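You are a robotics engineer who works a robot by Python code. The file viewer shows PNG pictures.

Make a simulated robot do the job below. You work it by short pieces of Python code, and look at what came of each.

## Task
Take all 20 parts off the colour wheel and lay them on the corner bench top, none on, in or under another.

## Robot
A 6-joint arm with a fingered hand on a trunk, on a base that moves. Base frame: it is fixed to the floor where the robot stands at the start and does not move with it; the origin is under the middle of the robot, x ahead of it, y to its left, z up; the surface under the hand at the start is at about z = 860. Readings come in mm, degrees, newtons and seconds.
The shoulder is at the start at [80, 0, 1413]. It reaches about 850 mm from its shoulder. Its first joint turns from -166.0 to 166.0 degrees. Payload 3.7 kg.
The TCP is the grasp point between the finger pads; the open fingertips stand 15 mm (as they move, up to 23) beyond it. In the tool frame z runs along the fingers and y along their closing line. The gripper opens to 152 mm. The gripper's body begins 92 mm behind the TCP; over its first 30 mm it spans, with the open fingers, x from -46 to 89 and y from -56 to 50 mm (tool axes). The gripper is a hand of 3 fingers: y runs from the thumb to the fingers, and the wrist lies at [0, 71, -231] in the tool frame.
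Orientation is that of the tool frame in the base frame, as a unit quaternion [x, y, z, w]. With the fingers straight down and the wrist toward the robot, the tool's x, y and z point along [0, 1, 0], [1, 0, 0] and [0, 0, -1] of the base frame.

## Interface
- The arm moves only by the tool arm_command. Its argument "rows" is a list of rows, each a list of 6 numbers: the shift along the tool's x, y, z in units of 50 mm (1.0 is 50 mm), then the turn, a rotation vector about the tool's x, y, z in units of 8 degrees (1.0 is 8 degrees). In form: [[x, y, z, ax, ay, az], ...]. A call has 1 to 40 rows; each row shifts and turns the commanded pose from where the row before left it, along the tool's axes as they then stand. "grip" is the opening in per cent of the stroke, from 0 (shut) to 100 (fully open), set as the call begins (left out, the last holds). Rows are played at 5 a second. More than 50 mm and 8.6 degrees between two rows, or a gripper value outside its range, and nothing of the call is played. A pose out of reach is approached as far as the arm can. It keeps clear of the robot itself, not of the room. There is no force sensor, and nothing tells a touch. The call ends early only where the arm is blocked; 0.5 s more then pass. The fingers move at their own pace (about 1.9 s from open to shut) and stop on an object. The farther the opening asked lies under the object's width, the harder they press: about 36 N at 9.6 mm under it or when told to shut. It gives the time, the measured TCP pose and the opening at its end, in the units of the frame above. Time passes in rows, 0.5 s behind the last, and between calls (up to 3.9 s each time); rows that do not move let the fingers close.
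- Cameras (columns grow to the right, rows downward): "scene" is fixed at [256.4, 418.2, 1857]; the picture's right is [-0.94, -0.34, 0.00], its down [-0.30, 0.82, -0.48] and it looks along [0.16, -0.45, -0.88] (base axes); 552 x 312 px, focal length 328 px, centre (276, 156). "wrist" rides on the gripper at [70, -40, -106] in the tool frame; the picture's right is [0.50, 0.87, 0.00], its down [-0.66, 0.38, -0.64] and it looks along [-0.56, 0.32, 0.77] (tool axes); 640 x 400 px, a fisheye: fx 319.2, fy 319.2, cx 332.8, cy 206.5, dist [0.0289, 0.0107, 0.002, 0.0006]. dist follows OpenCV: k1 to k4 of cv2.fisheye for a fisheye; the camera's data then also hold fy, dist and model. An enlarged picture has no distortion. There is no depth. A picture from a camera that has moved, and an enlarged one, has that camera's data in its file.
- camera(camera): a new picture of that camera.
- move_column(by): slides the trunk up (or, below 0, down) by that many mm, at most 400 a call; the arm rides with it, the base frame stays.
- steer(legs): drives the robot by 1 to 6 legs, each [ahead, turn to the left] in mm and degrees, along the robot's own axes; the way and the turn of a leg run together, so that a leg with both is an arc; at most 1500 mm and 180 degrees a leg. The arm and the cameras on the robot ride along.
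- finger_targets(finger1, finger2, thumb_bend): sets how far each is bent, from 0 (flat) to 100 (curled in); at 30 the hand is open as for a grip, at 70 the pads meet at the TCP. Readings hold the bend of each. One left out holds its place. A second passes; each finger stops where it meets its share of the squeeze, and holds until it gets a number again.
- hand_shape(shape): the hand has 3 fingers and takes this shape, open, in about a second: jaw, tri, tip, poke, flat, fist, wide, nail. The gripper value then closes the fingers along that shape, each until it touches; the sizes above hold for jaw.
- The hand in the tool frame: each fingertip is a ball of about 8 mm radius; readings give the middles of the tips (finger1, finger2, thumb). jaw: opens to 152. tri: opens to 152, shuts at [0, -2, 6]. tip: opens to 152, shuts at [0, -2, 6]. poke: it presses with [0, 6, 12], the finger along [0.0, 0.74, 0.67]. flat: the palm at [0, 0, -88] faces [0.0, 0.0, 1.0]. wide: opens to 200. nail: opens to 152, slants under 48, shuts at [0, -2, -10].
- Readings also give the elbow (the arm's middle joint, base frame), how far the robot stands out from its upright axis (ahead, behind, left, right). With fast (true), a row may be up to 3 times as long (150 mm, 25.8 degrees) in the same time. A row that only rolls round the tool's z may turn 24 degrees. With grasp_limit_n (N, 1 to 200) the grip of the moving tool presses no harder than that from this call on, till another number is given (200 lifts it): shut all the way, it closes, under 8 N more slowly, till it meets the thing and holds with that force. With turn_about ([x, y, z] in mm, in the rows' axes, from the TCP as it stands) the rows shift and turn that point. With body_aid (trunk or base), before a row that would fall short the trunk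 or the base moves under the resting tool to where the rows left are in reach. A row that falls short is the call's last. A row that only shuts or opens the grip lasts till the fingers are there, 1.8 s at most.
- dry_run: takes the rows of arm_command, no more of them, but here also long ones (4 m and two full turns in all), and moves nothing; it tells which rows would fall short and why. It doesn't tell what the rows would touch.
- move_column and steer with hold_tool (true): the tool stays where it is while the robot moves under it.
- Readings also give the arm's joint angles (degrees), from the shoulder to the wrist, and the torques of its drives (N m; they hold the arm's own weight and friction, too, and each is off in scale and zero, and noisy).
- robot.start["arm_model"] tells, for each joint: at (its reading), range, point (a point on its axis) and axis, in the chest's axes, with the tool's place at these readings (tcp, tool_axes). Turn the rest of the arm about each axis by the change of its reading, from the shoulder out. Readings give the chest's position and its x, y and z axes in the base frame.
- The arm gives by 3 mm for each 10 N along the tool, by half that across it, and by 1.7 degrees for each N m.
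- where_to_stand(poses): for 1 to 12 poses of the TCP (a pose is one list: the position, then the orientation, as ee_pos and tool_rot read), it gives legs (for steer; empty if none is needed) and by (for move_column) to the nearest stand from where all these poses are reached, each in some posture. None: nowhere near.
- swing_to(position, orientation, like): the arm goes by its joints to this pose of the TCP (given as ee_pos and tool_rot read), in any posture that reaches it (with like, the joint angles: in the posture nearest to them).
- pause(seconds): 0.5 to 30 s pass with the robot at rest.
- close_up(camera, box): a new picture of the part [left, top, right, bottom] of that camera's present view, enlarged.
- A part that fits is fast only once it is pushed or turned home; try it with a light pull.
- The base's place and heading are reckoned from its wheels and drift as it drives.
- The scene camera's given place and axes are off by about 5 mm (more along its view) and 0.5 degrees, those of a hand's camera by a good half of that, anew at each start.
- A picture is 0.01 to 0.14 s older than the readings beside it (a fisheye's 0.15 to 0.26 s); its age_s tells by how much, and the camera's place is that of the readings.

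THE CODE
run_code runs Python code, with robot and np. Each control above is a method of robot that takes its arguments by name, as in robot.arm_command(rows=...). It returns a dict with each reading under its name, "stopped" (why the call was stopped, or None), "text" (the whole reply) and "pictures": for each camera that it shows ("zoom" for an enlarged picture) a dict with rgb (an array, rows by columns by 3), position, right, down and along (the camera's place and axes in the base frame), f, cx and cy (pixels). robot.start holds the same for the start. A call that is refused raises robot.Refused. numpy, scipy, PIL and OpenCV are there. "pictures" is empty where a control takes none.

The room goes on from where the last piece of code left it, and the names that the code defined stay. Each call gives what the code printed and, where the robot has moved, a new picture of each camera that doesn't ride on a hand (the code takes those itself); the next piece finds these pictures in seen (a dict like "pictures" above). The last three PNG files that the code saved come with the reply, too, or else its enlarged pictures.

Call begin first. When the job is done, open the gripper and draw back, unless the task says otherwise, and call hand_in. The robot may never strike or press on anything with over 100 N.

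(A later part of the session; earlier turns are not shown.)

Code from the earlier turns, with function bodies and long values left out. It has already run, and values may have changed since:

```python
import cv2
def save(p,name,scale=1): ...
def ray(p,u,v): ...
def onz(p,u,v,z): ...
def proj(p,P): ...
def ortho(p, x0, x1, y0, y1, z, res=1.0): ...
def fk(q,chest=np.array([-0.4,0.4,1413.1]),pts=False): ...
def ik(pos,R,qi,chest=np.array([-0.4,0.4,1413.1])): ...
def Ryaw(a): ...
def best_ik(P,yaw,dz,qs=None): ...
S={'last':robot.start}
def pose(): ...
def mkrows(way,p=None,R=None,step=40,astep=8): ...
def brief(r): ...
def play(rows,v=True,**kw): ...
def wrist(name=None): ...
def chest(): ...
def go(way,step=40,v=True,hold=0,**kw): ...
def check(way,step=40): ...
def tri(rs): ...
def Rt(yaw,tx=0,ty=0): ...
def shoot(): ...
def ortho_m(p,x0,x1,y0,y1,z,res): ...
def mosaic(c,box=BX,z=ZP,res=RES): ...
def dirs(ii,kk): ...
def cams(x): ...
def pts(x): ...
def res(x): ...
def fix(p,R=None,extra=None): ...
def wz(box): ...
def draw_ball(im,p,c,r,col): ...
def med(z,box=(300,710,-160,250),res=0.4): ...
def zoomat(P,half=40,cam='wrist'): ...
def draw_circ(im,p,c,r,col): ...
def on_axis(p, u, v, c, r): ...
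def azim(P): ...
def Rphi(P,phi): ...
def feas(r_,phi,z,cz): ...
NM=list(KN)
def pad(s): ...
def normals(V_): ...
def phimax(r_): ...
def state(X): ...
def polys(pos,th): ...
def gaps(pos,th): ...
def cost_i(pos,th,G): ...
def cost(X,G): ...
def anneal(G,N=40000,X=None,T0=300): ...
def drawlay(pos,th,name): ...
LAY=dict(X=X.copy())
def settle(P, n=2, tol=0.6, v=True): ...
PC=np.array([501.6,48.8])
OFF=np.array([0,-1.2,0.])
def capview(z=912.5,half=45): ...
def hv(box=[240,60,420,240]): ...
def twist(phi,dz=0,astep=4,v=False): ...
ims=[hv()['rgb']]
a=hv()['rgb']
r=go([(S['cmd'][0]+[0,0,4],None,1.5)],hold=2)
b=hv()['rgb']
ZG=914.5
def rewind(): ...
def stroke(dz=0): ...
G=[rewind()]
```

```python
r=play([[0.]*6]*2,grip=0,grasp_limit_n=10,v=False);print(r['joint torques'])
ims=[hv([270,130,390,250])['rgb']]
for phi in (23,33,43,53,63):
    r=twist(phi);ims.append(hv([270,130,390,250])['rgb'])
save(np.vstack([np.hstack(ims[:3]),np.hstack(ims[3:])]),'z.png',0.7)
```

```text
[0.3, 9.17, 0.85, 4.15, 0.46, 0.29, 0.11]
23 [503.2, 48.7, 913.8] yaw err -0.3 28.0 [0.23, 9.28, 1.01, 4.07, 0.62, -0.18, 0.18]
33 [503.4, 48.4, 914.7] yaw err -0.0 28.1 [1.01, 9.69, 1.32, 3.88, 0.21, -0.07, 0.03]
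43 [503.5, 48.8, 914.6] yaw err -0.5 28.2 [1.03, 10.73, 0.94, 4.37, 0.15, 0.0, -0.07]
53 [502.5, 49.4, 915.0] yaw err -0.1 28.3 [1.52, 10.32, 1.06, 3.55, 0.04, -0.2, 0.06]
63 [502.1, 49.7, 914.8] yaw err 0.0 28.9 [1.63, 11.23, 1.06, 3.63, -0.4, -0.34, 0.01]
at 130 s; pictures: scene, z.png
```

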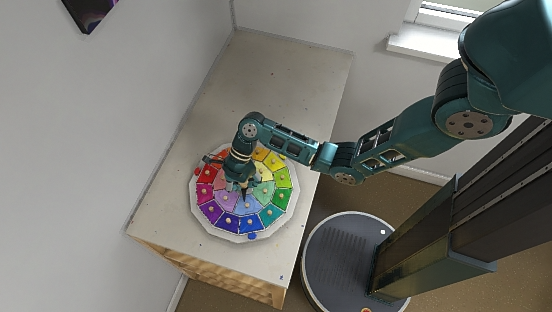

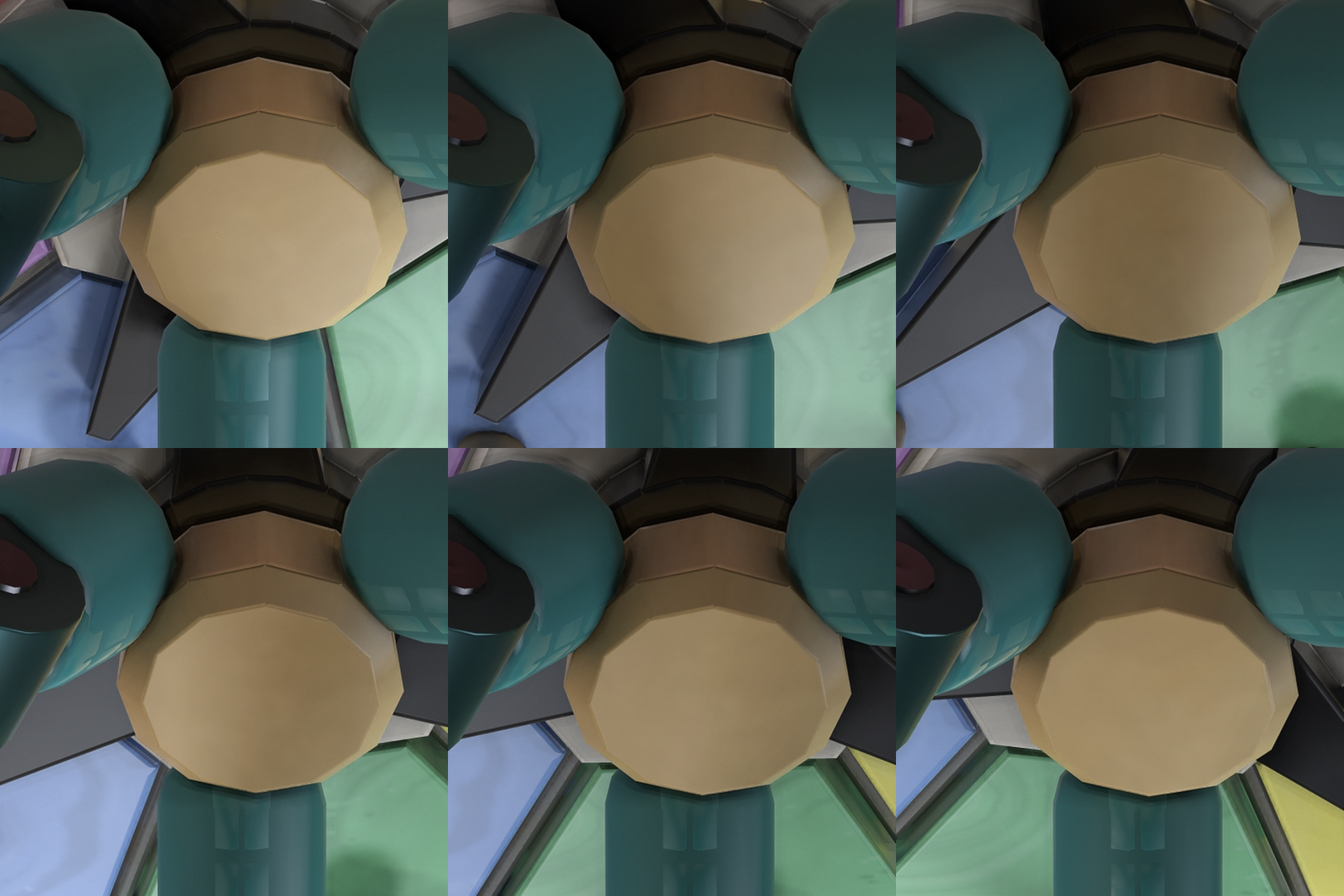

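```python
twist(108,0.3,astep=6);G.append(rewind())
for i in range(3):
    stroke(0.5);G.append(rewind())
save(np.hstack([G[i]['rgb'] for i in (0,3,6)]),'z.png',0.85)
def capmeas(p):
    im=p['rgb'].astype(float)
    hsv=cv2.cvtColor(p['rgb'],cv2.COLOR_RGB2HSV)
    m=((hsv[...,0]>8)&(hsv[...,0]<28)&(hsv[...,1]>50)&(hsv[...,2]>55)).astype(np.uint8);m[:280]=0;m[:,530:]=0
    m=cv2.morphologyEx(m,cv2.MORPH_OPEN,np.ones((7,7)))
    n,lab,st,ce=cv2.connectedComponentsWithStats(m);k=1+np.argmax(st[1:,4])
    g0=cv2.cvtColor(G[0]['rgb'],cv2.COLOR_RGB2GRAY)[60:200,400:600];g=cv2.cvtColor(p['rgb'],cv2.COLOR_RGB2GRAY)
    rr=cv2.matchTemplate(g[20:240,360:640],g0,cv2.TM_CCOEFF_NORMED);loc=np.array(cv2.minMaxLoc(rr)[3])-40
    return ce[k]-loc,st[k,4],loc
for g_ in G: print(capmeas(g_))
```

```text
108 [500.5, 50.4, 914.7] yaw err -0.2 27.9 [2.34, 14.56, 0.85, 4.32, -0.47, 0.21, -0.15]
grip 25.8 [[20.2, 11.6, 6.3], [-20.4, 11.1, 5.6], [-0.5, -18.5, 6.3]]
108 [500.3, 49.9, 914.7] yaw err -0.1 25.7 [2.19, 15.0, 1.17, 4.16, -0.37, 0.51, -0.24]
grip 27.9 [[20.6, 11.7, 6.1], [-20.1, 11.6, 6.2], [-0.1, -19.1, 6.2]]
108 [500.5, 49.4, 914.7] yaw err 0.1 27.6 [2.45, 15.51, 1.04, 4.63, -0.25, 0.48, -0.26]
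grip 25.6 [[19.8, 11.7, 5.6], [-19.3, 10.6, 5.6], [0.0, -18.1, 6.1]]
108 [499.2, 50.0, 914.1] yaw err 0.1 25.6 [2.25, 15.91, 1.21, 4.69, -0.1, 0.72, -0.42]
(array([356.96, 440.1 ]), np.int32(50634), array([0, 0]))
(array([355.58, 442.79]), np.int32(51055), array([ 1, -6]))
(array([354.83, 443.42]), np.int32(51147), array([ 3, -3]))
(array([355.69, 444.89]), np.int32(50365), array([ 2, -4]))
(array([355.79, 444.1 ]), np.int32(51059), array([-2, -3]))
(array([353.82, 446.38]), np.int32(51597), array([ 4, -4]))
(array([356.55, 447.16]), np.int32(51322), array([-1,  0]))
at 168 s; pictures: scene, z.png
```

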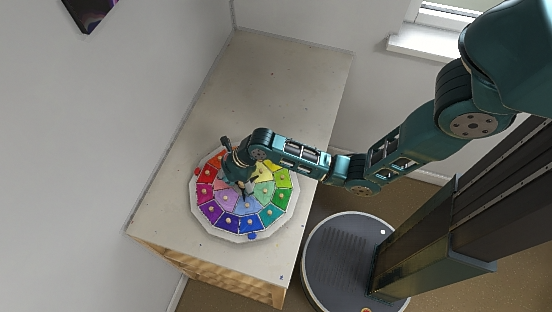

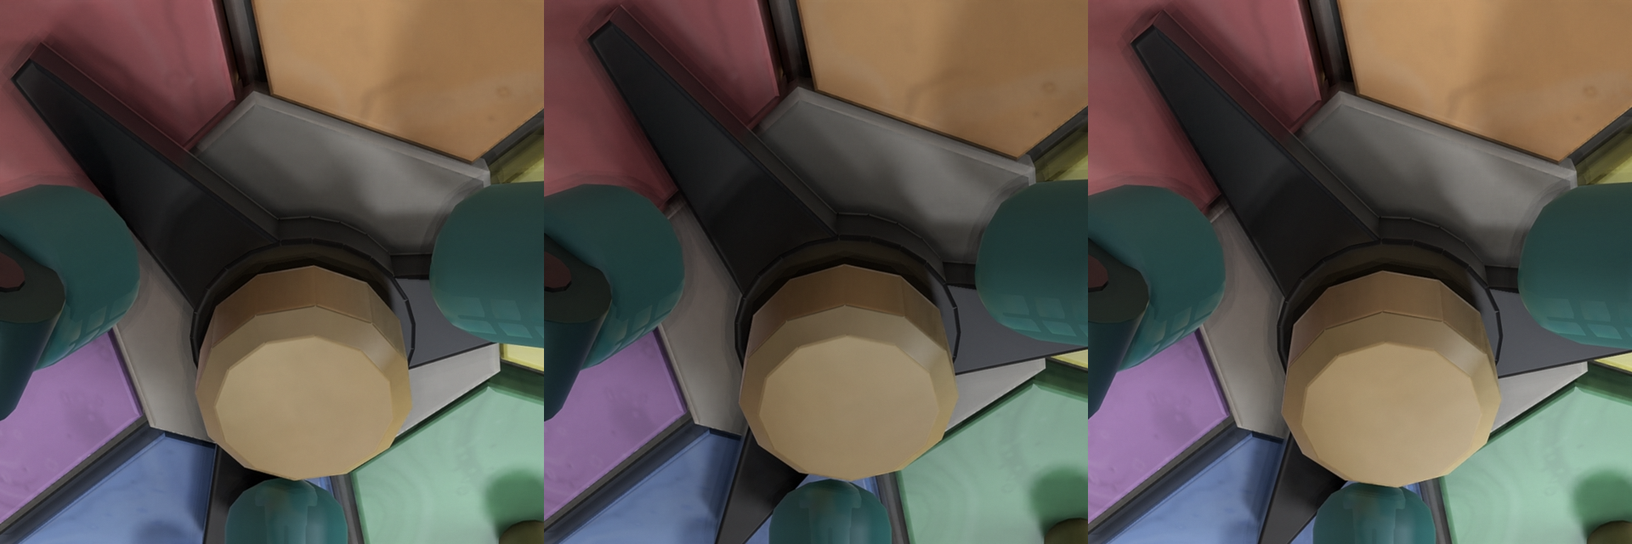

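```python
r=play([[0.]*6]*2,grip=0,grasp_limit_n=10,v=False);print(r['joint torques'])
r=go([(S['cmd'][0]+[0,0,4],None,2)],hold=1);print(r['joint torques'])
twist(55,0,astep=4);a=hv()['rgb'];twist(100,0,astep=4);b=hv()['rgb']
go([(S['cmd'][0]-[0,0,2],None,2)],v=False)
G.append(rewind());print(capmeas(G[-1]))
save(np.hstack([a,b,G[-1]['rgb']]),'z.png',0.85)
```

```text
[0.68, 10.17, 1.1, 4.75, 0.19, 0.42, 0.03]
t 171.2 pos [502.9, 49.1, 915.9] yaw -160.5 z-axis [   -1.    -2. -1000.] open 26.0 q [-4.0, 10.0, 0.0, 95.2, 10.8, -66.6, 163.6]  
[-0.03, 13.21, 0.72, 7.39, 0.39, 1.01, 0.01]
55 [504.4, 50.0, 914.9] yaw err -0.1 24.5 [1.82, 14.31, 1.06, 6.03, 0.06, 0.72, -0.35]
100 [500.3, 50.7, 916.9] yaw err -0.1 25.7 [2.32, 17.5, 1.29, 5.71, 0.0, 0.58, -0.33]
(array([355.46, 449.28]), np.int32(51460), array([2, 1]))
at 182 s; pictures: scene, z.png
```

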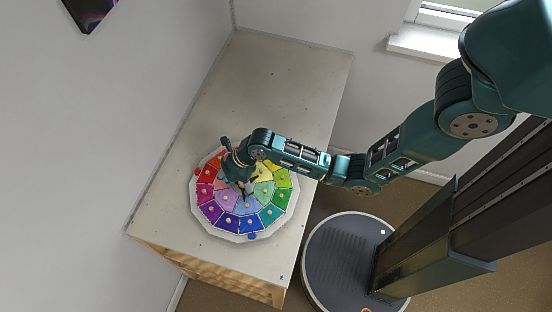

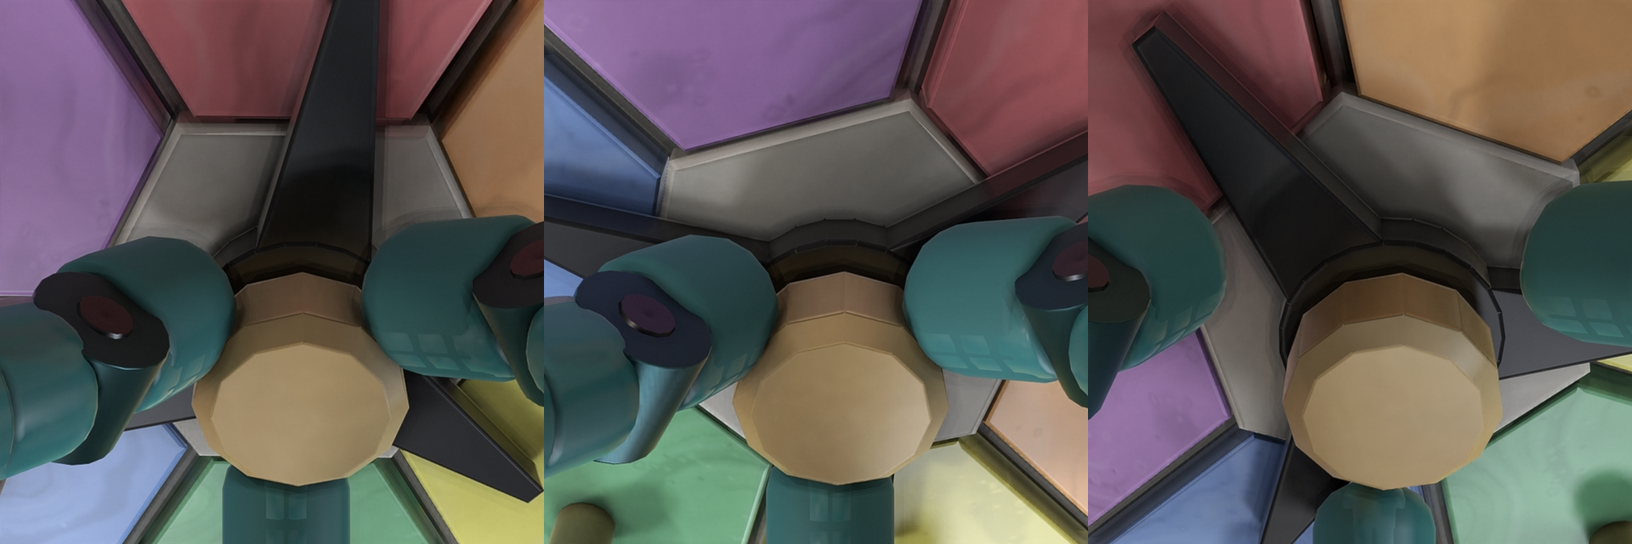

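```python
def bgshift(a,b):
    g0=cv2.cvtColor(a['rgb'],cv2.COLOR_RGB2GRAY)[90:230,130:520];g=cv2.cvtColor(b['rgb'],cv2.COLOR_RGB2GRAY)
    rr=cv2.matchTemplate(g[40:270,90:560],g0,cv2.TM_CCOEFF_NORMED);return np.array(cv2.minMaxLoc(rr)[3])-[40,50]
def cycle():
    global ZG
    r=play([[0.]*6]*2,grip=0,grasp_limit_n=10,v=False)
    twist(106,0.3,astep=6);a=hv()
    r=go([(S['cmd'][0]+[0,0,4],None,2)],hold=1,v=False);b=hv();sh=bgshift(a,b)
    print('pull',sh,r['ee_pos'][2],r['joint torques'][1],r['joint torques'][3])
    if sh[1]<-11: return True,a,b
    go([(S['cmd'][0]-[0,0,4],None,4)],v=False);ZG+=0.25
    G.append(rewind());print(len(G),capmeas(G[-1]));return False,a,b
ZG=916
go([(np.array([*PC,ZG])+OFF,None)],v=False)
for i in range(5):
    free,a,b=cycle()
    if free: break
print(free)
save(np.hstack([a['rgb'],b['rgb'],G[-1]['rgb']]),'z.png',0.85)
```

```text
106 [500.0, 48.9, 917.3] yaw err -0.0 27.6 [1.16, 15.1, 1.07, 4.57, 0.2, 0.57, -0.34]
pull [ 1 -3] 917.3 18.0 6.42
9 (array([357.53, 447.33]), np.int32(50745), array([-3, -6]))
106 [499.9, 50.1, 916.2] yaw err -0.1 25.3 [1.77, 15.59, 1.06, 5.16, -0.13, 0.66, -0.32]
pull [-1 -2] 916.8 17.36 6.1
10 (array([358.04, 450.38]), np.int32(51365), array([-3, -8]))
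106 [500.4, 50.6, 915.6] yaw err -0.3 27.4 [1.81, 17.23, 1.13, 5.54, -0.02, 0.94, -0.51]
pull [14 -8] 917.6 17.83 6.51
11 (array([357.4 , 451.11]), np.int32(51486), array([-3, -8]))
106 [501.0, 49.9, 916.9] yaw err -0.2 26.1 [1.39, 16.07, 1.27, 4.72, 0.27, 0.94, -0.53]
pull [ 1 -2] 917.4 17.99 6.29
12 (array([357.38, 452.48]), np.int32(51145), array([-1, -9]))
106 [499.6, 49.5, 916.6] yaw err -0.1 26.1 [1.91, 15.99, 0.79, 4.68, -0.22, 0.89, -0.48]
pull [ 0 -4] 916.6 17.47 6.2
13 (array([359.12, 453.26]), np.int32(51624), array([ -4, -11]))
False
at 243 s; pictures: scene, z.png
```

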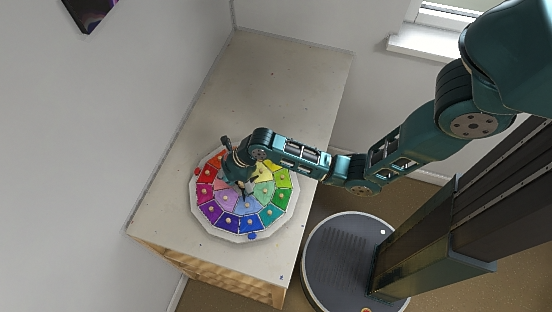

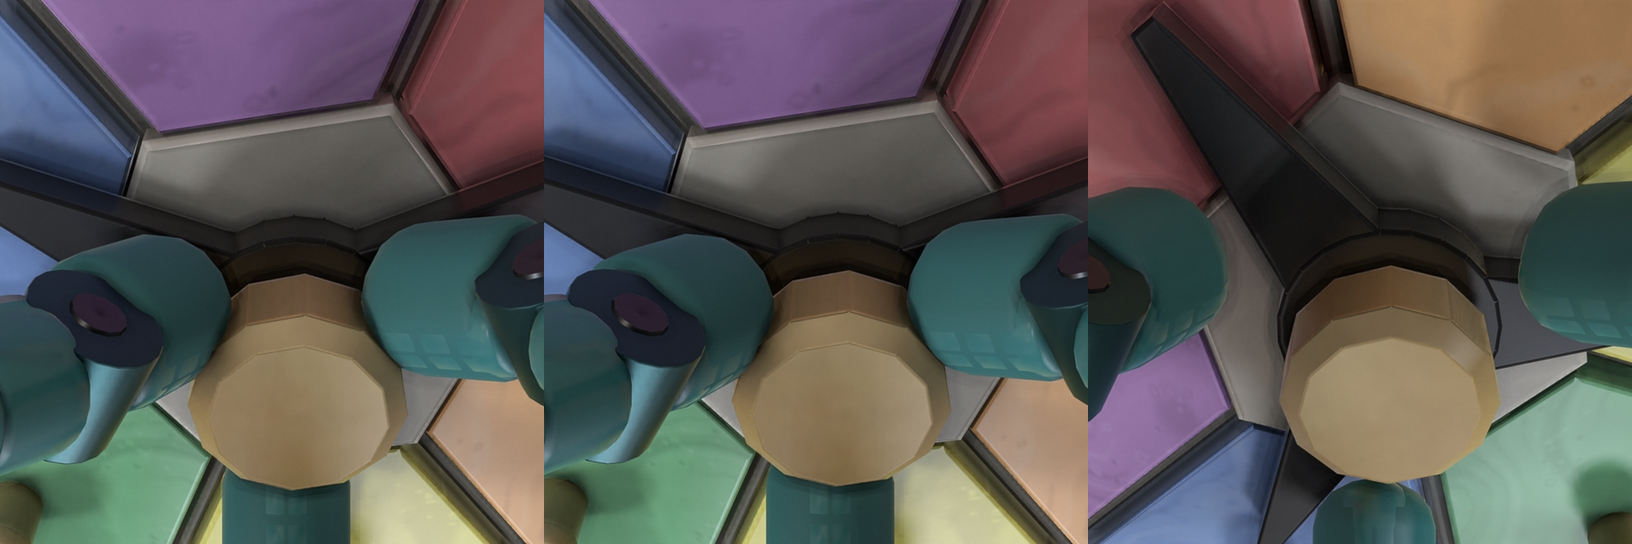

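```python
def cycle():
    global ZG
    r=play([[0.]*6]*2,grip=0,grasp_limit_n=10,v=False)
    twist(106,0.0,astep=7);a=hv()
    r=go([(S['cmd'][0]+[0,0,3.5],None,2)],hold=1,v=False);b=hv();sh=bgshift(a,b)
    print('pull',sh,r['ee_pos'][2],r['joint torques'][1],r['joint torques'][3])
    if sh[1]<-9: return True,a,b
    go([(S['cmd'][0]-[0,0,3.5],None,4)],v=False);ZG+=0.22
    G.append(rewind());print(len(G),capmeas(G[-1]));return False,a,b
for i in range(6):
    free,a,b=cycle()
    if free: break
print(free)
save(np.hstack([a['rgb'],b['rgb'],G[-1]['rgb']]),'z.png',0.85)
```

```text
106 [498.4, 50.5, 916.4] yaw err -0.2 26.4 [1.83, 15.65, 1.12, 4.4, -0.29, 0.73, -0.45]
pull [ 2 -2] 916.4 17.12 5.78
14 (array([358.18, 455.08]), np.int32(51802), array([ -3, -14]))
106 [500.0, 50.0, 916.2] yaw err -0.2 24.3 [1.58, 16.17, 1.13, 4.74, 0.01, 1.01, -0.5]
pull [ 1 -2] 916.7 17.61 6.18
15 (array([359.13, 455.84]), np.int32(51644), array([ -3, -12]))
106 [499.8, 49.8, 915.9] yaw err -0.5 26.2 [1.85, 16.38, 0.97, 5.12, -0.18, 0.56, -0.38]
pull [ 0 -2] 916.4 17.54 5.5
16 (array([360.23, 456.79]), np.int32(51453), array([-2, -9]))
106 [500.5, 49.4, 917.3] yaw err -0.3 24.3 [1.88, 14.42, 1.22, 4.74, -0.46, 0.58, -0.2]
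pull [-1 -9] 918.2 15.32 4.88
17 (array([360.44, 455.66]), np.int32(52301), array([ -2, -15]))
106 [499.0, 48.7, 915.7] yaw err -0.6 26.0 [1.22, 15.66, 1.2, 4.29, 0.16, 0.81, -0.53]
pull [ 6 -9] 919.1 15.65 4.94
18 (array([357.53, 456.63]), np.int32(51976), array([ -3, -14]))
106 [498.8, 49.4, 915.8] yaw err -0.6 24.3 [1.73, 15.23, 1.35, 4.28, -0.11, 0.54, -0.31]
pull [ 2 -8] 919.8 15.03 4.62
19 (array([360.5 , 455.39]), np.int32(52374), array([ -1, -17]))
False
at 312 s; pictures: scene, z.png
```

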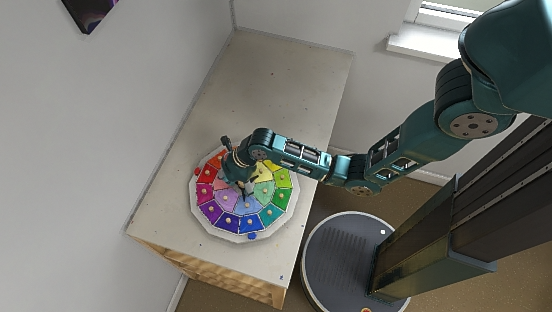

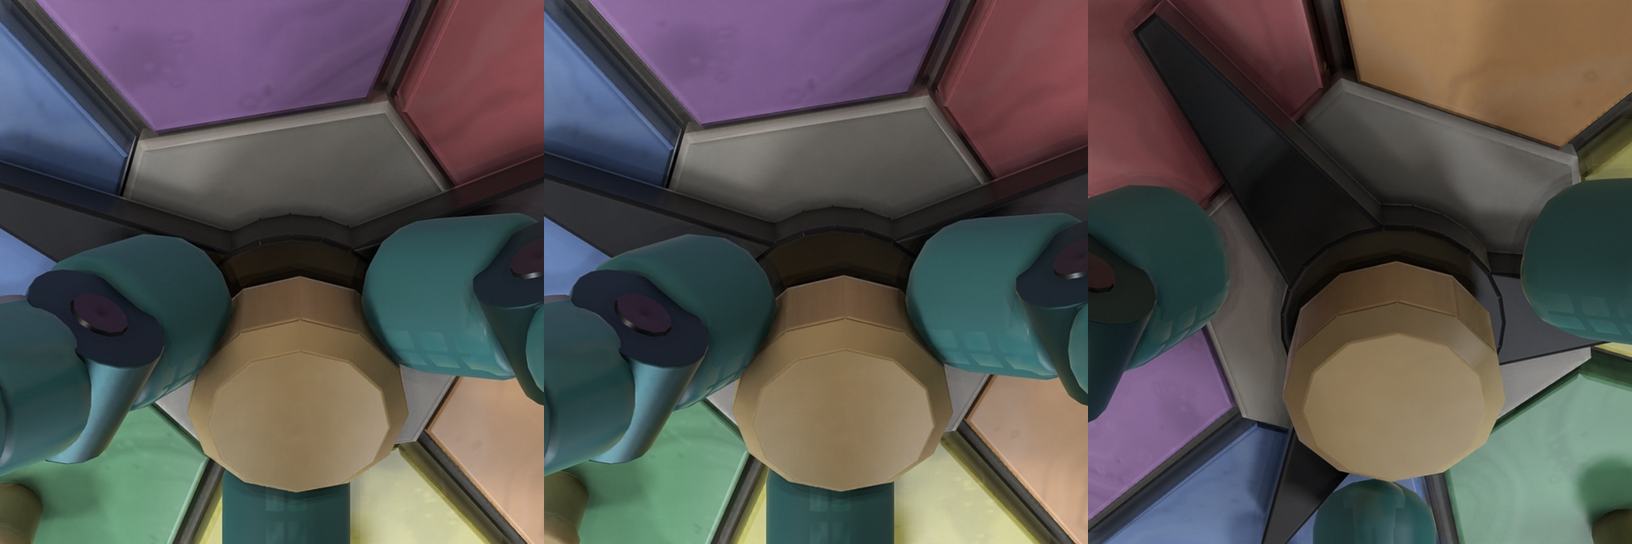

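```python
P=np.array([*PC,916.5])+OFF
go([(P,Rphi(PC,35))],hold=2)
r=play([[0.]*6]*2,grip=0,grasp_limit_n=10);t0_=r['joint torques'];print(t0_)
ims=[hv()['rgb']]
for dz in (3,3,4,6):
    r=go([(S['cmd'][0]+[0,0,dz],None,1.5)],hold=1);print(r['joint torques'])
    ims.append(hv()['rgb'])
    if r['joint torques'][1]-t0_[1]>3.5 and r['joint torques'][3]-t0_[3]>2: print('load');break
save(np.hstack([ims[0],ims[len(ims)//2],ims[-1]]),'z.png',0.85)
```

```text
t 313.2 pos [501.9, 49.7, 914.2] yaw -139.2 z-axis [    6.    -1. -1000.] open 48.1 q [-0.5, 11.9, 0.0, 92.3, 25.8, -73.0, 139.0]  
t 315.1 pos [502.1, 49.6, 914.0] yaw -138.8 z-axis [    8.     3. -1000.] open 25.5 q [-0.4, 12.0, 0.0, 92.1, 26.1, -73.1, 138.5]  
[0.56, 10.39, 1.11, 4.88, 0.33, 0.46, -0.07]
t 315.9 pos [502.2, 49.3, 918.1] yaw -138.8 z-axis [    8.     3. -1000.] open 25.6 q [-0.4, 12.0, 0.0, 92.8, 26.0, -73.8, 138.8]  
[0.81, 11.13, 0.72, 4.49, 0.18, 0.46, -0.09]
t 317.0 pos [502.1, 49.4, 921.1] yaw -138.8 z-axis [    8.     3. -1000.] open 25.6 q [-0.4, 12.1, 0.0, 93.2, 25.9, -74.2, 139.1]  
[0.98, 10.69, 1.31, 4.68, 0.18, 0.5, -0.09]
t 318.3 pos [502.1, 49.9, 923.7] yaw -138.8 z-axis [    8.     3. -1000.] open 25.4 q [-0.4, 12.2, 0.0, 93.9, 25.8, -74.9, 139.4]  
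[0.8, 10.75, 1.16, 4.24, 0.26, 0.53, -0.08]
t 319.8 pos [501.8, 49.4, 930.9] yaw -138.8 z-axis [    8.     3. -1000.] open 25.8 q [-0.4, 12.4, 0.0, 95.0, 25.7, -76.1, 140.0]  
[1.2, 10.72, 1.19, 4.35, 0.27, 0.54, -0.07]
at 320 s; pictures: scene, z.png
```

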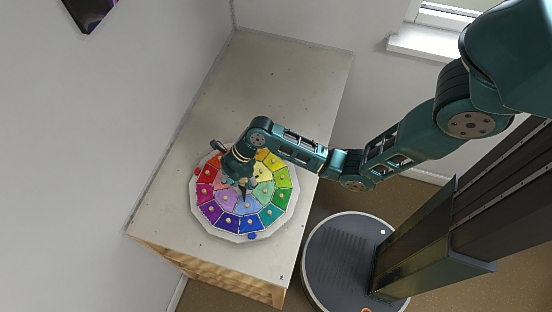

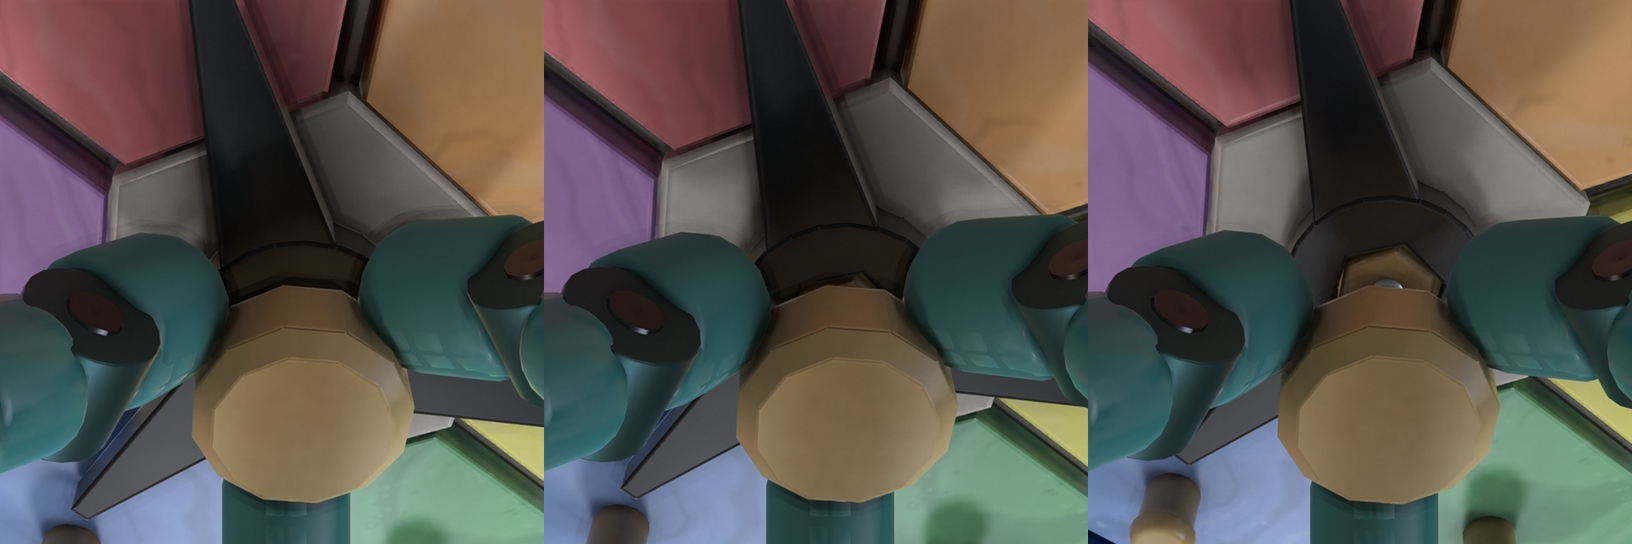

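```python
r=go([(S['cmd'][0]+[0,0,15],None,5),(S['cmd'][0]+[0,0,60],None,20)],hold=2)
save(hv([240,20,440,240]),'z.png',1.3)
save(zoomat((502,49.3,920),26,'scene'),'s.png',1.5)
```

```text
t 321.9 pos [500.7, 48.7, 991.0] yaw -138.9 z-axis [   -1.    -2. -1000.] open 25.9 q [-0.3, 15.3, 0.0, 104.5, 24.8, -87.7, 145.4]
at 322 s; pictures: scene, z.png, s.png
```

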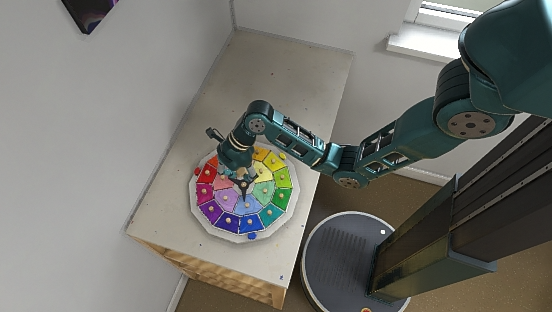

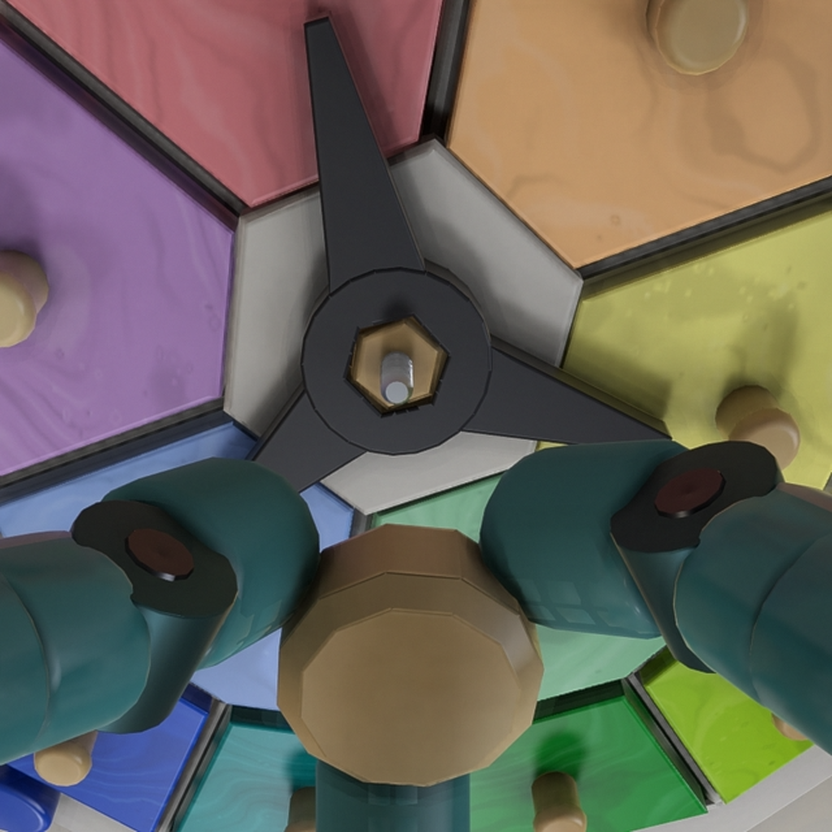

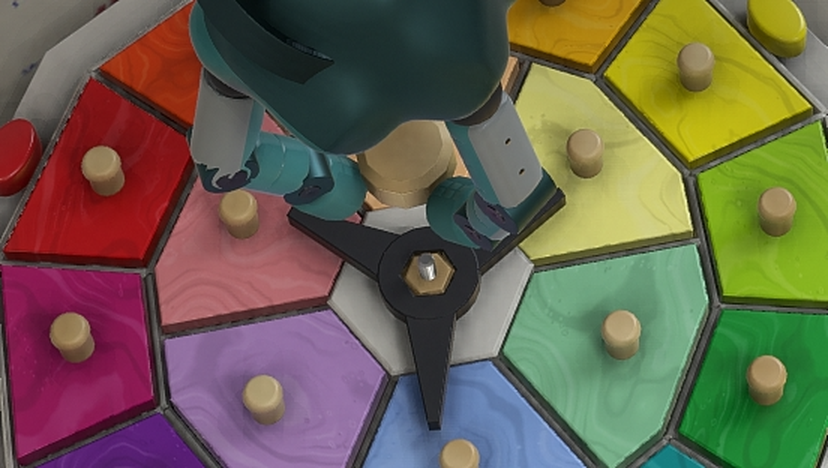

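```python
pos,th,fp,fl=state(LAY['X'])
for i,n in enumerate(NM): print(n,pos[i].round(0),'th %.0f pick phi %.0f place phi %.0f r %.0f'%(th[i],fp[i],fl[i],LAY['X'][i,0]))
r=robot.move_column(by=-122,hold_tool=True);S['last']=r;brief(r);print(r['chest position'])
r=robot.pause(seconds=.5);S['last']=r;brief(r);print(pose()[0]-S['cmd'][0])
Pc=pos[19]
way=[((470,-130,975),Rphi((470,-130),30)),((*Pc,930),Rphi(Pc,30))];print(check(way))
```

```text
R [ 526. -353.] th 2 pick phi 16 place phi 60 r 569
M [ 509. -444.] th -41 pick phi 50 place phi 35 r 617
P [ 500. -182.] th -12 pick phi 54 place phi 22 r 458
I [ 344. -361.] th -2 pick phi 62 place phi 45 r 447
B [ 681. -161.] th 82 pick phi 24 place phi 23 r 622
T [ 447. -252.] th 80 pick phi 37 place phi 19 r 445
G [ 430. -171.] th 172 pick phi 19 place phi 44 r 389
YG [ 344. -212.] th 177 pick phi 21 place phi 23 r 338
Y [ 345. -444.] th 181 pick phi 31 place phi 20 r 517
YO [ 549. -262.] th 282 pick phi 22 place phi 51 r 537
O [ 353. -136.] th 253 pick phi 45 place phi 16 r 305
RO [ 438. -327.] th 249 pick phi 60 place phi 19 r 485
pink [ 589. -176.] th -3 pick phi 51 place phi 72 r 538
lilac [ 365. -531.] th -5 pick phi 35 place phi 44 r 602
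lb [ 455. -496.] th 33 pick phi 37 place phi 17 r 622
mint [ 611. -325.] th 133 pick phi 31 place phi 22 r 622
ly [ 413. -404.] th 185 pick phi 35 place phi 26 r 523
peach [ 652. -243.] th 262 pick phi 44 place phi 26 r 622
ptr [696. -84.] th -38 pick phi 47 place phi 22 r 622
cap [ 363. -281.] th -62 pick phi 57 place phi 46 r 399
t 324.4 pos [501.3, 47.1, 990.2] yaw -138.9 z-axis [   -1.    -2. -1000.] open 25.9 q [-0.3, 26.4, 0.0, 116.7, 26.3, -108.7, 155.4]  
[0.2, -0.3, 1323.7]
t 324.9 pos [501.3, 47.1, 990.0] yaw -138.9 z-axis [   -1.    -2. -1000.] open 25.9 q [-0.3, 26.4, 0.0, 116.6, 26.3, -108.7, 155.4]  
[-0.3 -0.5 -2.5]
every row is in reach
at 325 s; pictures: scene
```

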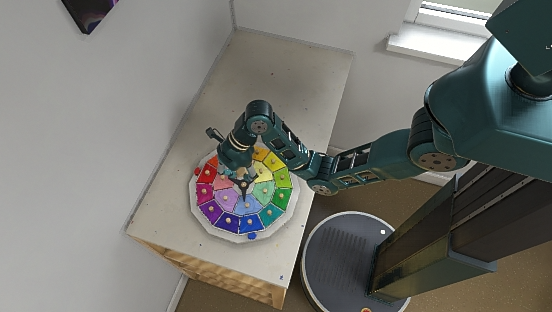

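```python
r=robot.move_column(by=-8,hold_tool=True);S['last']=r;print(r['chest position'])
go(way,hold=1,step=30)
go([((*Pc,890),None,12)],hold=2)
print(pose()[0]-S['cmd'][0])
for i in range(12):
    zt=pose()[0][2]
    if zt<873.8: break
    r=go([(S['cmd'][0]-[0,0,min(4,max(1,(zt-874)*0.6))],None,2)],hold=1,v=False);print(S['cmd'][0][2].round(1),r['ee_pos'],r['joint torques'],r['fingertips'])
    if r['joint torques'][1]<7.5: break
save(hv(),'z.png');save(zoomat((*Pc,870),20,'scene'),'s.png',1.5)
```

```text
[-0.3, -0.6, 1314.9]
t 329.3 pos [359.1, -278.7, 927.8] yaw 164.6 z-axis [   -1.     2. -1000.] open 25.9 q [51.0, 16.0, 0.0, 119.8, 22.3, -100.7, 155.7]  
t 331.0 pos [360.7, -279.1, 887.8] yaw 164.6 z-axis [   -2.    -1. -1000.] open 25.5 q [50.8, 12.2, 0.0, 115.3, 21.8, -93.0, 152.6]  
[-2.52  1.9  -2.2 ]
886.0 [359.5, -279.6, 883.6] [0.77, 9.68, 0.94, 4.36, 0.17, 0.66, -0.14] [[18.0, 11.3, 5.2], [-20.8, 10.6, 6.2], [0.1, -18.5, 6.0]]
882.0 [358.6, -278.5, 880.1] [0.68, 9.9, 0.85, 4.53, 0.14, 0.53, -0.09] [[18.0, 11.3, 5.2], [-20.8, 10.6, 6.2], [0.1, -18.5, 6.0]]
878.3 [359.5, -279.4, 875.6] [0.67, 10.17, 1.23, 4.23, 0.11, 0.62, -0.13] [[18.0, 11.3, 5.2], [-20.8, 10.6, 6.2], [0.1, -18.5, 6.0]]
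877.3 [359.6, -279.5, 875.4] [0.93, 9.76, 1.15, 3.63, 0.01, 0.29, -0.02] [[18.0, 11.3, 5.2], [-20.8, 10.6, 6.2], [0.1, -18.5, 6.0]]
876.3 [359.5, -279.6, 875.2] [0.88, 9.12, 1.51, 3.01, 0.04, 0.42, -0.11] [[18.0, 10.5, 6.3], [-18.7, 10.4, 4.6], [-0.1, -18.6, 5.0]]
875.3 [359.4, -279.7, 875.1] [0.84, 8.23, 1.34, 2.75, -0.01, 0.43, -0.08] [[18.0, 10.5, 6.3], [-18.8, 11.1, 5.8], [-0.1, -18.6, 5.0]]
874.3 [360.5, -279.2, 875.4] [0.83, 7.68, 1.33, 2.48, -0.05, 0.27, -0.04] [[18.0, 10.5, 6.3], [-18.8, 11.1, 5.8], [-0.1, -18.6, 5.0]]
873.3 [360.4, -279.2, 875.1] [1.17, 6.69, 0.99, 1.66, 0.02, -0.08, 0.06] [[18.0, 10.5, 6.3], [-19.3, 11.1, 4.4], [-0.1, -18.6, 5.0]]
at 339 s; pictures: scene, z.png, s.png
```

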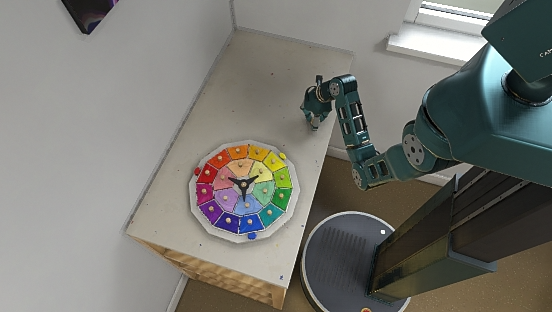

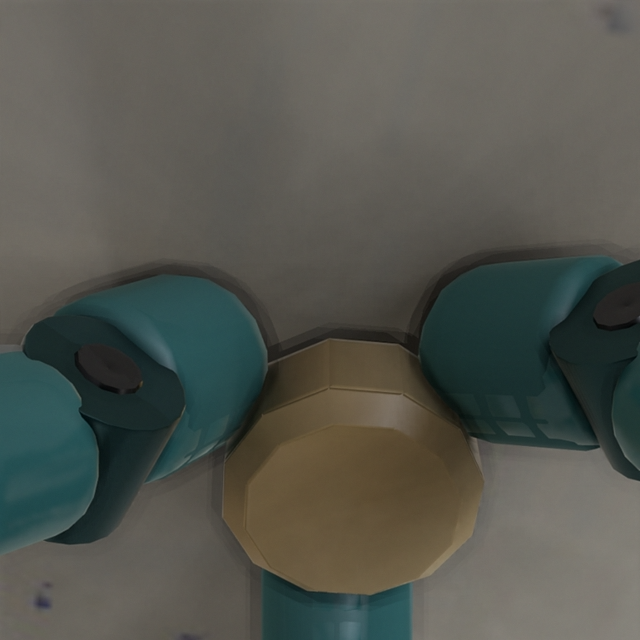

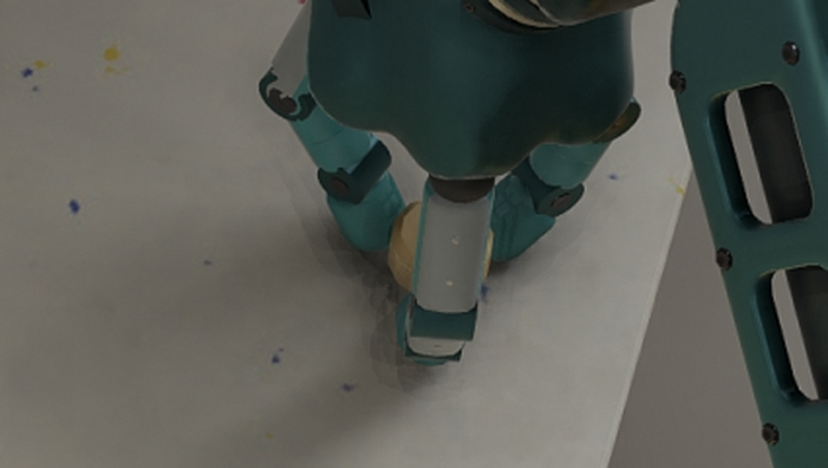

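```python
go([(S['cmd'][0]+[0,0,4],None,2)],hold=1)
play([[0.]*6]*2,grip=22);play([[0.]*6]*2,grip=32)
a=hv()['rgb']
go([(S['cmd'][0]+[0,0,20],None,8),(S['cmd'][0]+[0,0,75],None,25)],hold=1)
b=zoomat((*Pc,868),50)['rgb']
save(np.hstack([a,b]),'z.png')
```

```text
t 339.9 pos [360.5, -278.6, 875.9] yaw 164.6 z-axis [   -2.    -1. -1000.] open 26.3 q [50.8, 11.3, 0.0, 113.7, 21.8, -90.6, 151.6]  
t 341.3 pos [360.4, -278.7, 875.6] yaw 164.6 z-axis [   -2.    -1. -1000.] open 34.3 q [50.8, 11.2, 0.0, 113.7, 21.8, -90.5, 151.6]  
t 342.6 pos [359.1, -279.8, 875.4] yaw 164.6 z-axis [   -3.    -2. -1000.] open 51.0 q [50.8, 11.2, 0.0, 113.7, 21.7, -90.6, 151.5]  
t 344.2 pos [360.9, -278.6, 950.6] yaw 164.6 z-axis [   -2.    -1. -1000.] open 48.9 q [50.8, 18.7, 0.0, 121.9, 22.6, -105.1, 157.5]
at 344 s; pictures: scene, z.png
```

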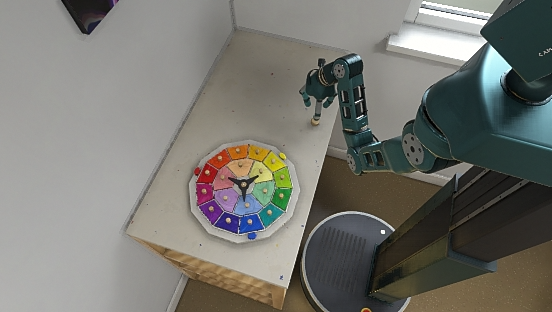

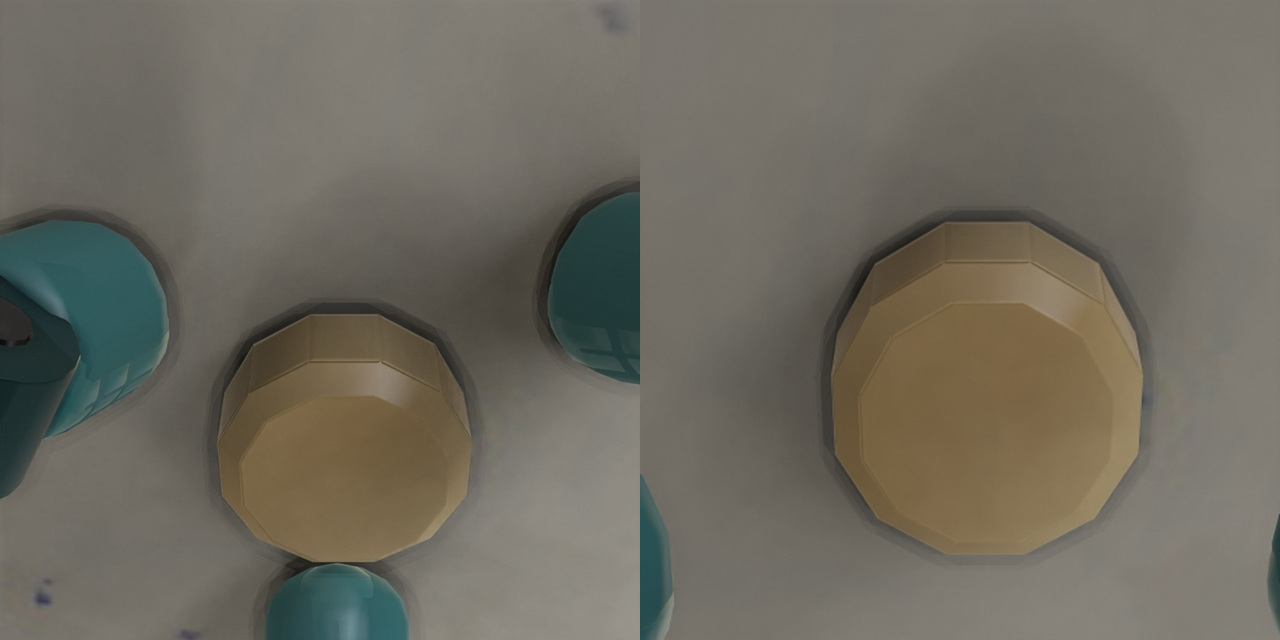

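```python
PLACED={'cap':(361,-279)}
OFF=np.array([1.,-1.2,2.0])   # command minus measured
way=[((470,-120,950),Rphi((470,-120),40)),(np.array([*PC,940])+OFF,Rphi(PC,47))];print(check(way))
go(way,hold=3,grip=36)
zz=hv([220,0,450,230])
im=ortho(zz,PC[0]-70,PC[0]+70,PC[1]-70,PC[1]+70,898.5,0.15)
cv2.drawMarker(im,(466,466),(0,255,0),cv2.MARKER_CROSS,40);cv2.circle(im,(466,466),120,(0,255,0))
save(im,'z.png')
```

```text
every row is in reach
t 347.1 pos [501.8, 49.3, 941.3] yaw -127.0 z-axis [    4.     1. -1000.] open 55.4 q [1.1, 23.2, 0.0, 110.9, 32.6, -105.1, 142.9]
at 347 s; pictures: scene, z.png
```

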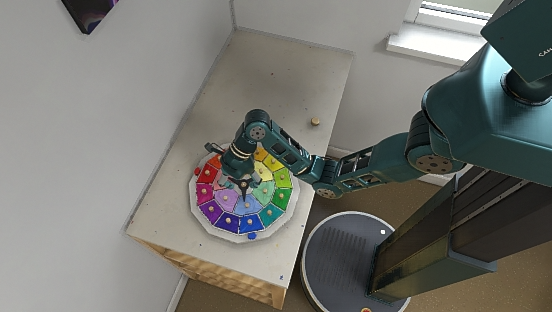

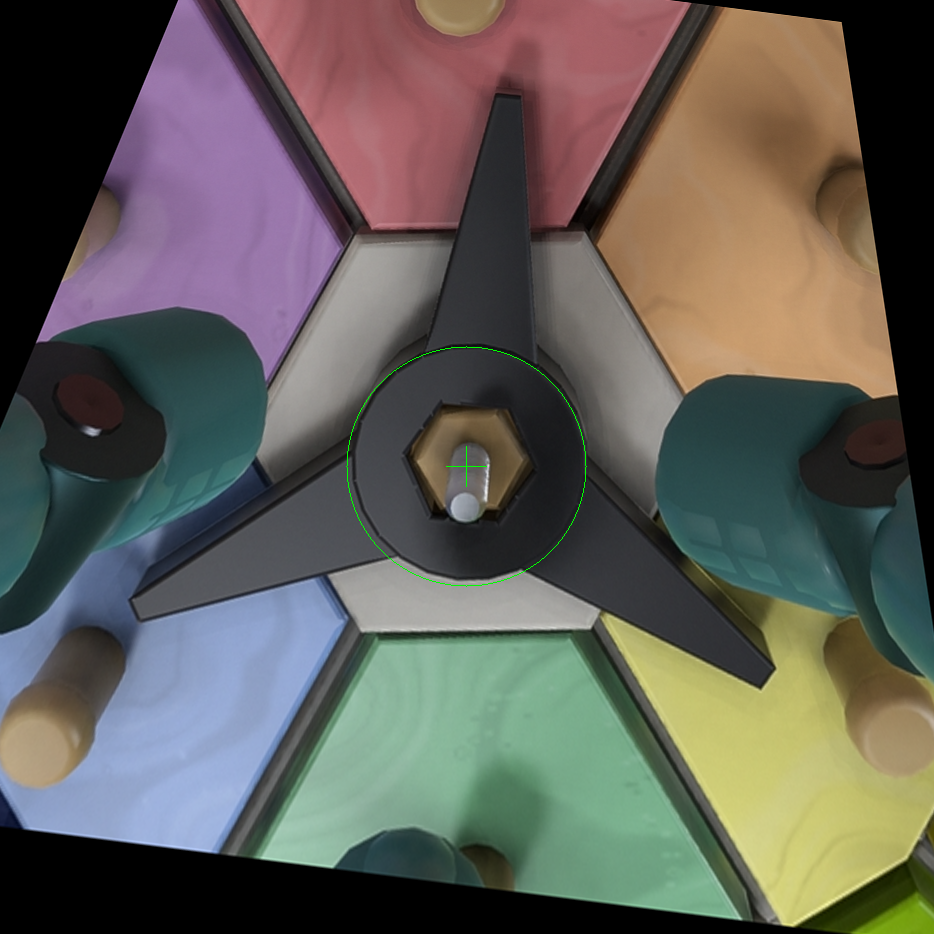

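```python
PP=np.array([502.1,48.3])
OFF=np.array([0.8,-1.6,1.0])
r=go([(np.array([*PP,909])+OFF,None,8)],hold=2);t0_=r['joint torques'];print(t0_)
for i in range(6):
    r=go([(S['cmd'][0]-[0,0,1],None,2)],hold=1,v=False);print(S['cmd'][0][2].round(1),r['ee_pos'],r['joint torques'])
    if r['joint torques'][1]<t0_[1]-1.0 and r['joint torques'][3]<t0_[3]-0.7: break
save(hv(),'z.png')
```

```text
t 348.6 pos [503.2, 47.3, 908.1] yaw -127.1 z-axis [    4.     1. -1000.] open 55.4 q [1.4, 20.5, 0.0, 107.6, 32.0, -100.0, 139.3]  
[1.13, 11.21, 0.91, 3.77, 0.3, 0.62, -0.14]
909.0 [502.7, 47.1, 907.2] [0.58, 11.53, 1.25, 4.06, 0.18, 0.61, -0.19]
908.0 [502.9, 47.6, 906.5] [0.73, 11.3, 0.95, 3.59, 0.24, 0.67, -0.13]
907.0 [502.9, 47.2, 906.5] [0.67, 11.43, 1.05, 3.41, 0.12, 0.5, -0.15]
906.0 [502.8, 47.1, 906.3] [0.85, 10.65, 0.98, 3.1, 0.16, 0.55, -0.13]
905.0 [501.8, 46.7, 906.1] [1.0, 10.94, 1.12, 2.21, 0.05, 0.63, -0.19]
904.0 [501.9, 46.7, 905.8] [0.33, 10.16, 1.1, 1.97, -0.09, 0.73, -0.28]
at 352 s; pictures: scene, z.png
```

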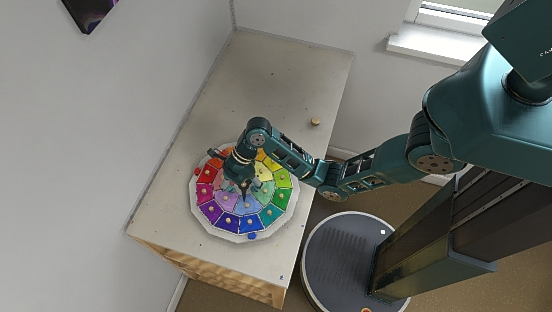

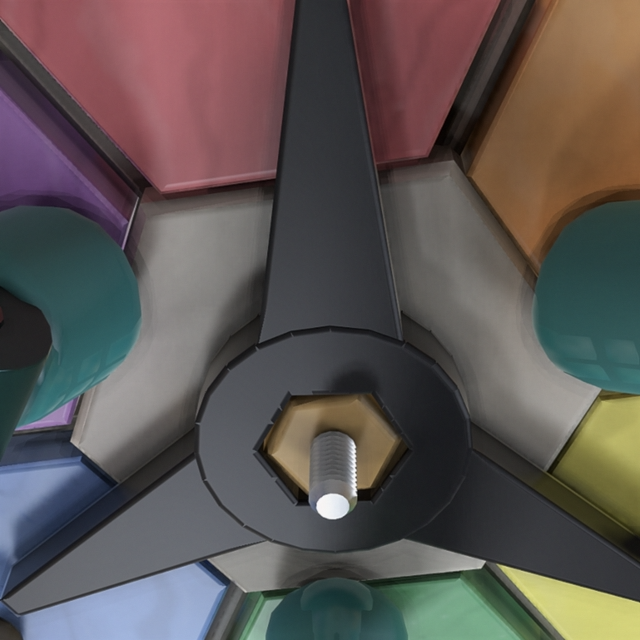

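```python
r=go([(S['cmd'][0]+[0,0.8,3],None,2)],hold=1);print(r['joint torques'])
r=play([[0.]*6]*3,grip=0,grasp_limit_n=6);print(r['fingertips'],r['joint torques'])
a=hv()['rgb']
r=go([(S['cmd'][0]+[0,0,4],None,1.5)],hold=1);print(r['fingertips'],r['joint torques'])
b=hv()['rgb']
save(np.hstack([a,b]),'z.png')
```

```text
t 352.5 pos [502.9, 47.7, 905.5] yaw -127.0 z-axis [   -1.    -2. -1000.] open 55.7 q [1.3, 20.3, 0.0, 107.1, 31.9, -99.7, 139.1]  
[0.45, 11.81, 0.81, 3.9, 0.42, 0.85, -0.1]
t 355.0 pos [504.5, 47.8, 907.2] yaw -127.2 z-axis [    6.    -0. -1000.] open 26.5 q [1.3, 20.3, 0.0, 107.2, 32.0, -99.4, 139.0]  
[[16.9, 10.1, 6.0], [-21.9, 13.1, 5.3], [-1.2, -19.0, 6.2]] [0.68, 10.08, 0.99, 3.03, 0.07, -0.19, 0.06]
t 356.0 pos [504.8, 48.2, 907.4] yaw -127.2 z-axis [    4.    -1. -1000.] open 26.5 q [1.3, 20.4, 0.0, 107.5, 32.0, -99.8, 139.3]  
[[16.9, 10.1, 6.0], [-21.9, 13.1, 5.3], [-1.2, -19.0, 6.2]] [0.91, 11.78, 1.07, 4.03, 0.17, -0.1, 0.07]
at 356 s; pictures: scene, z.png
```

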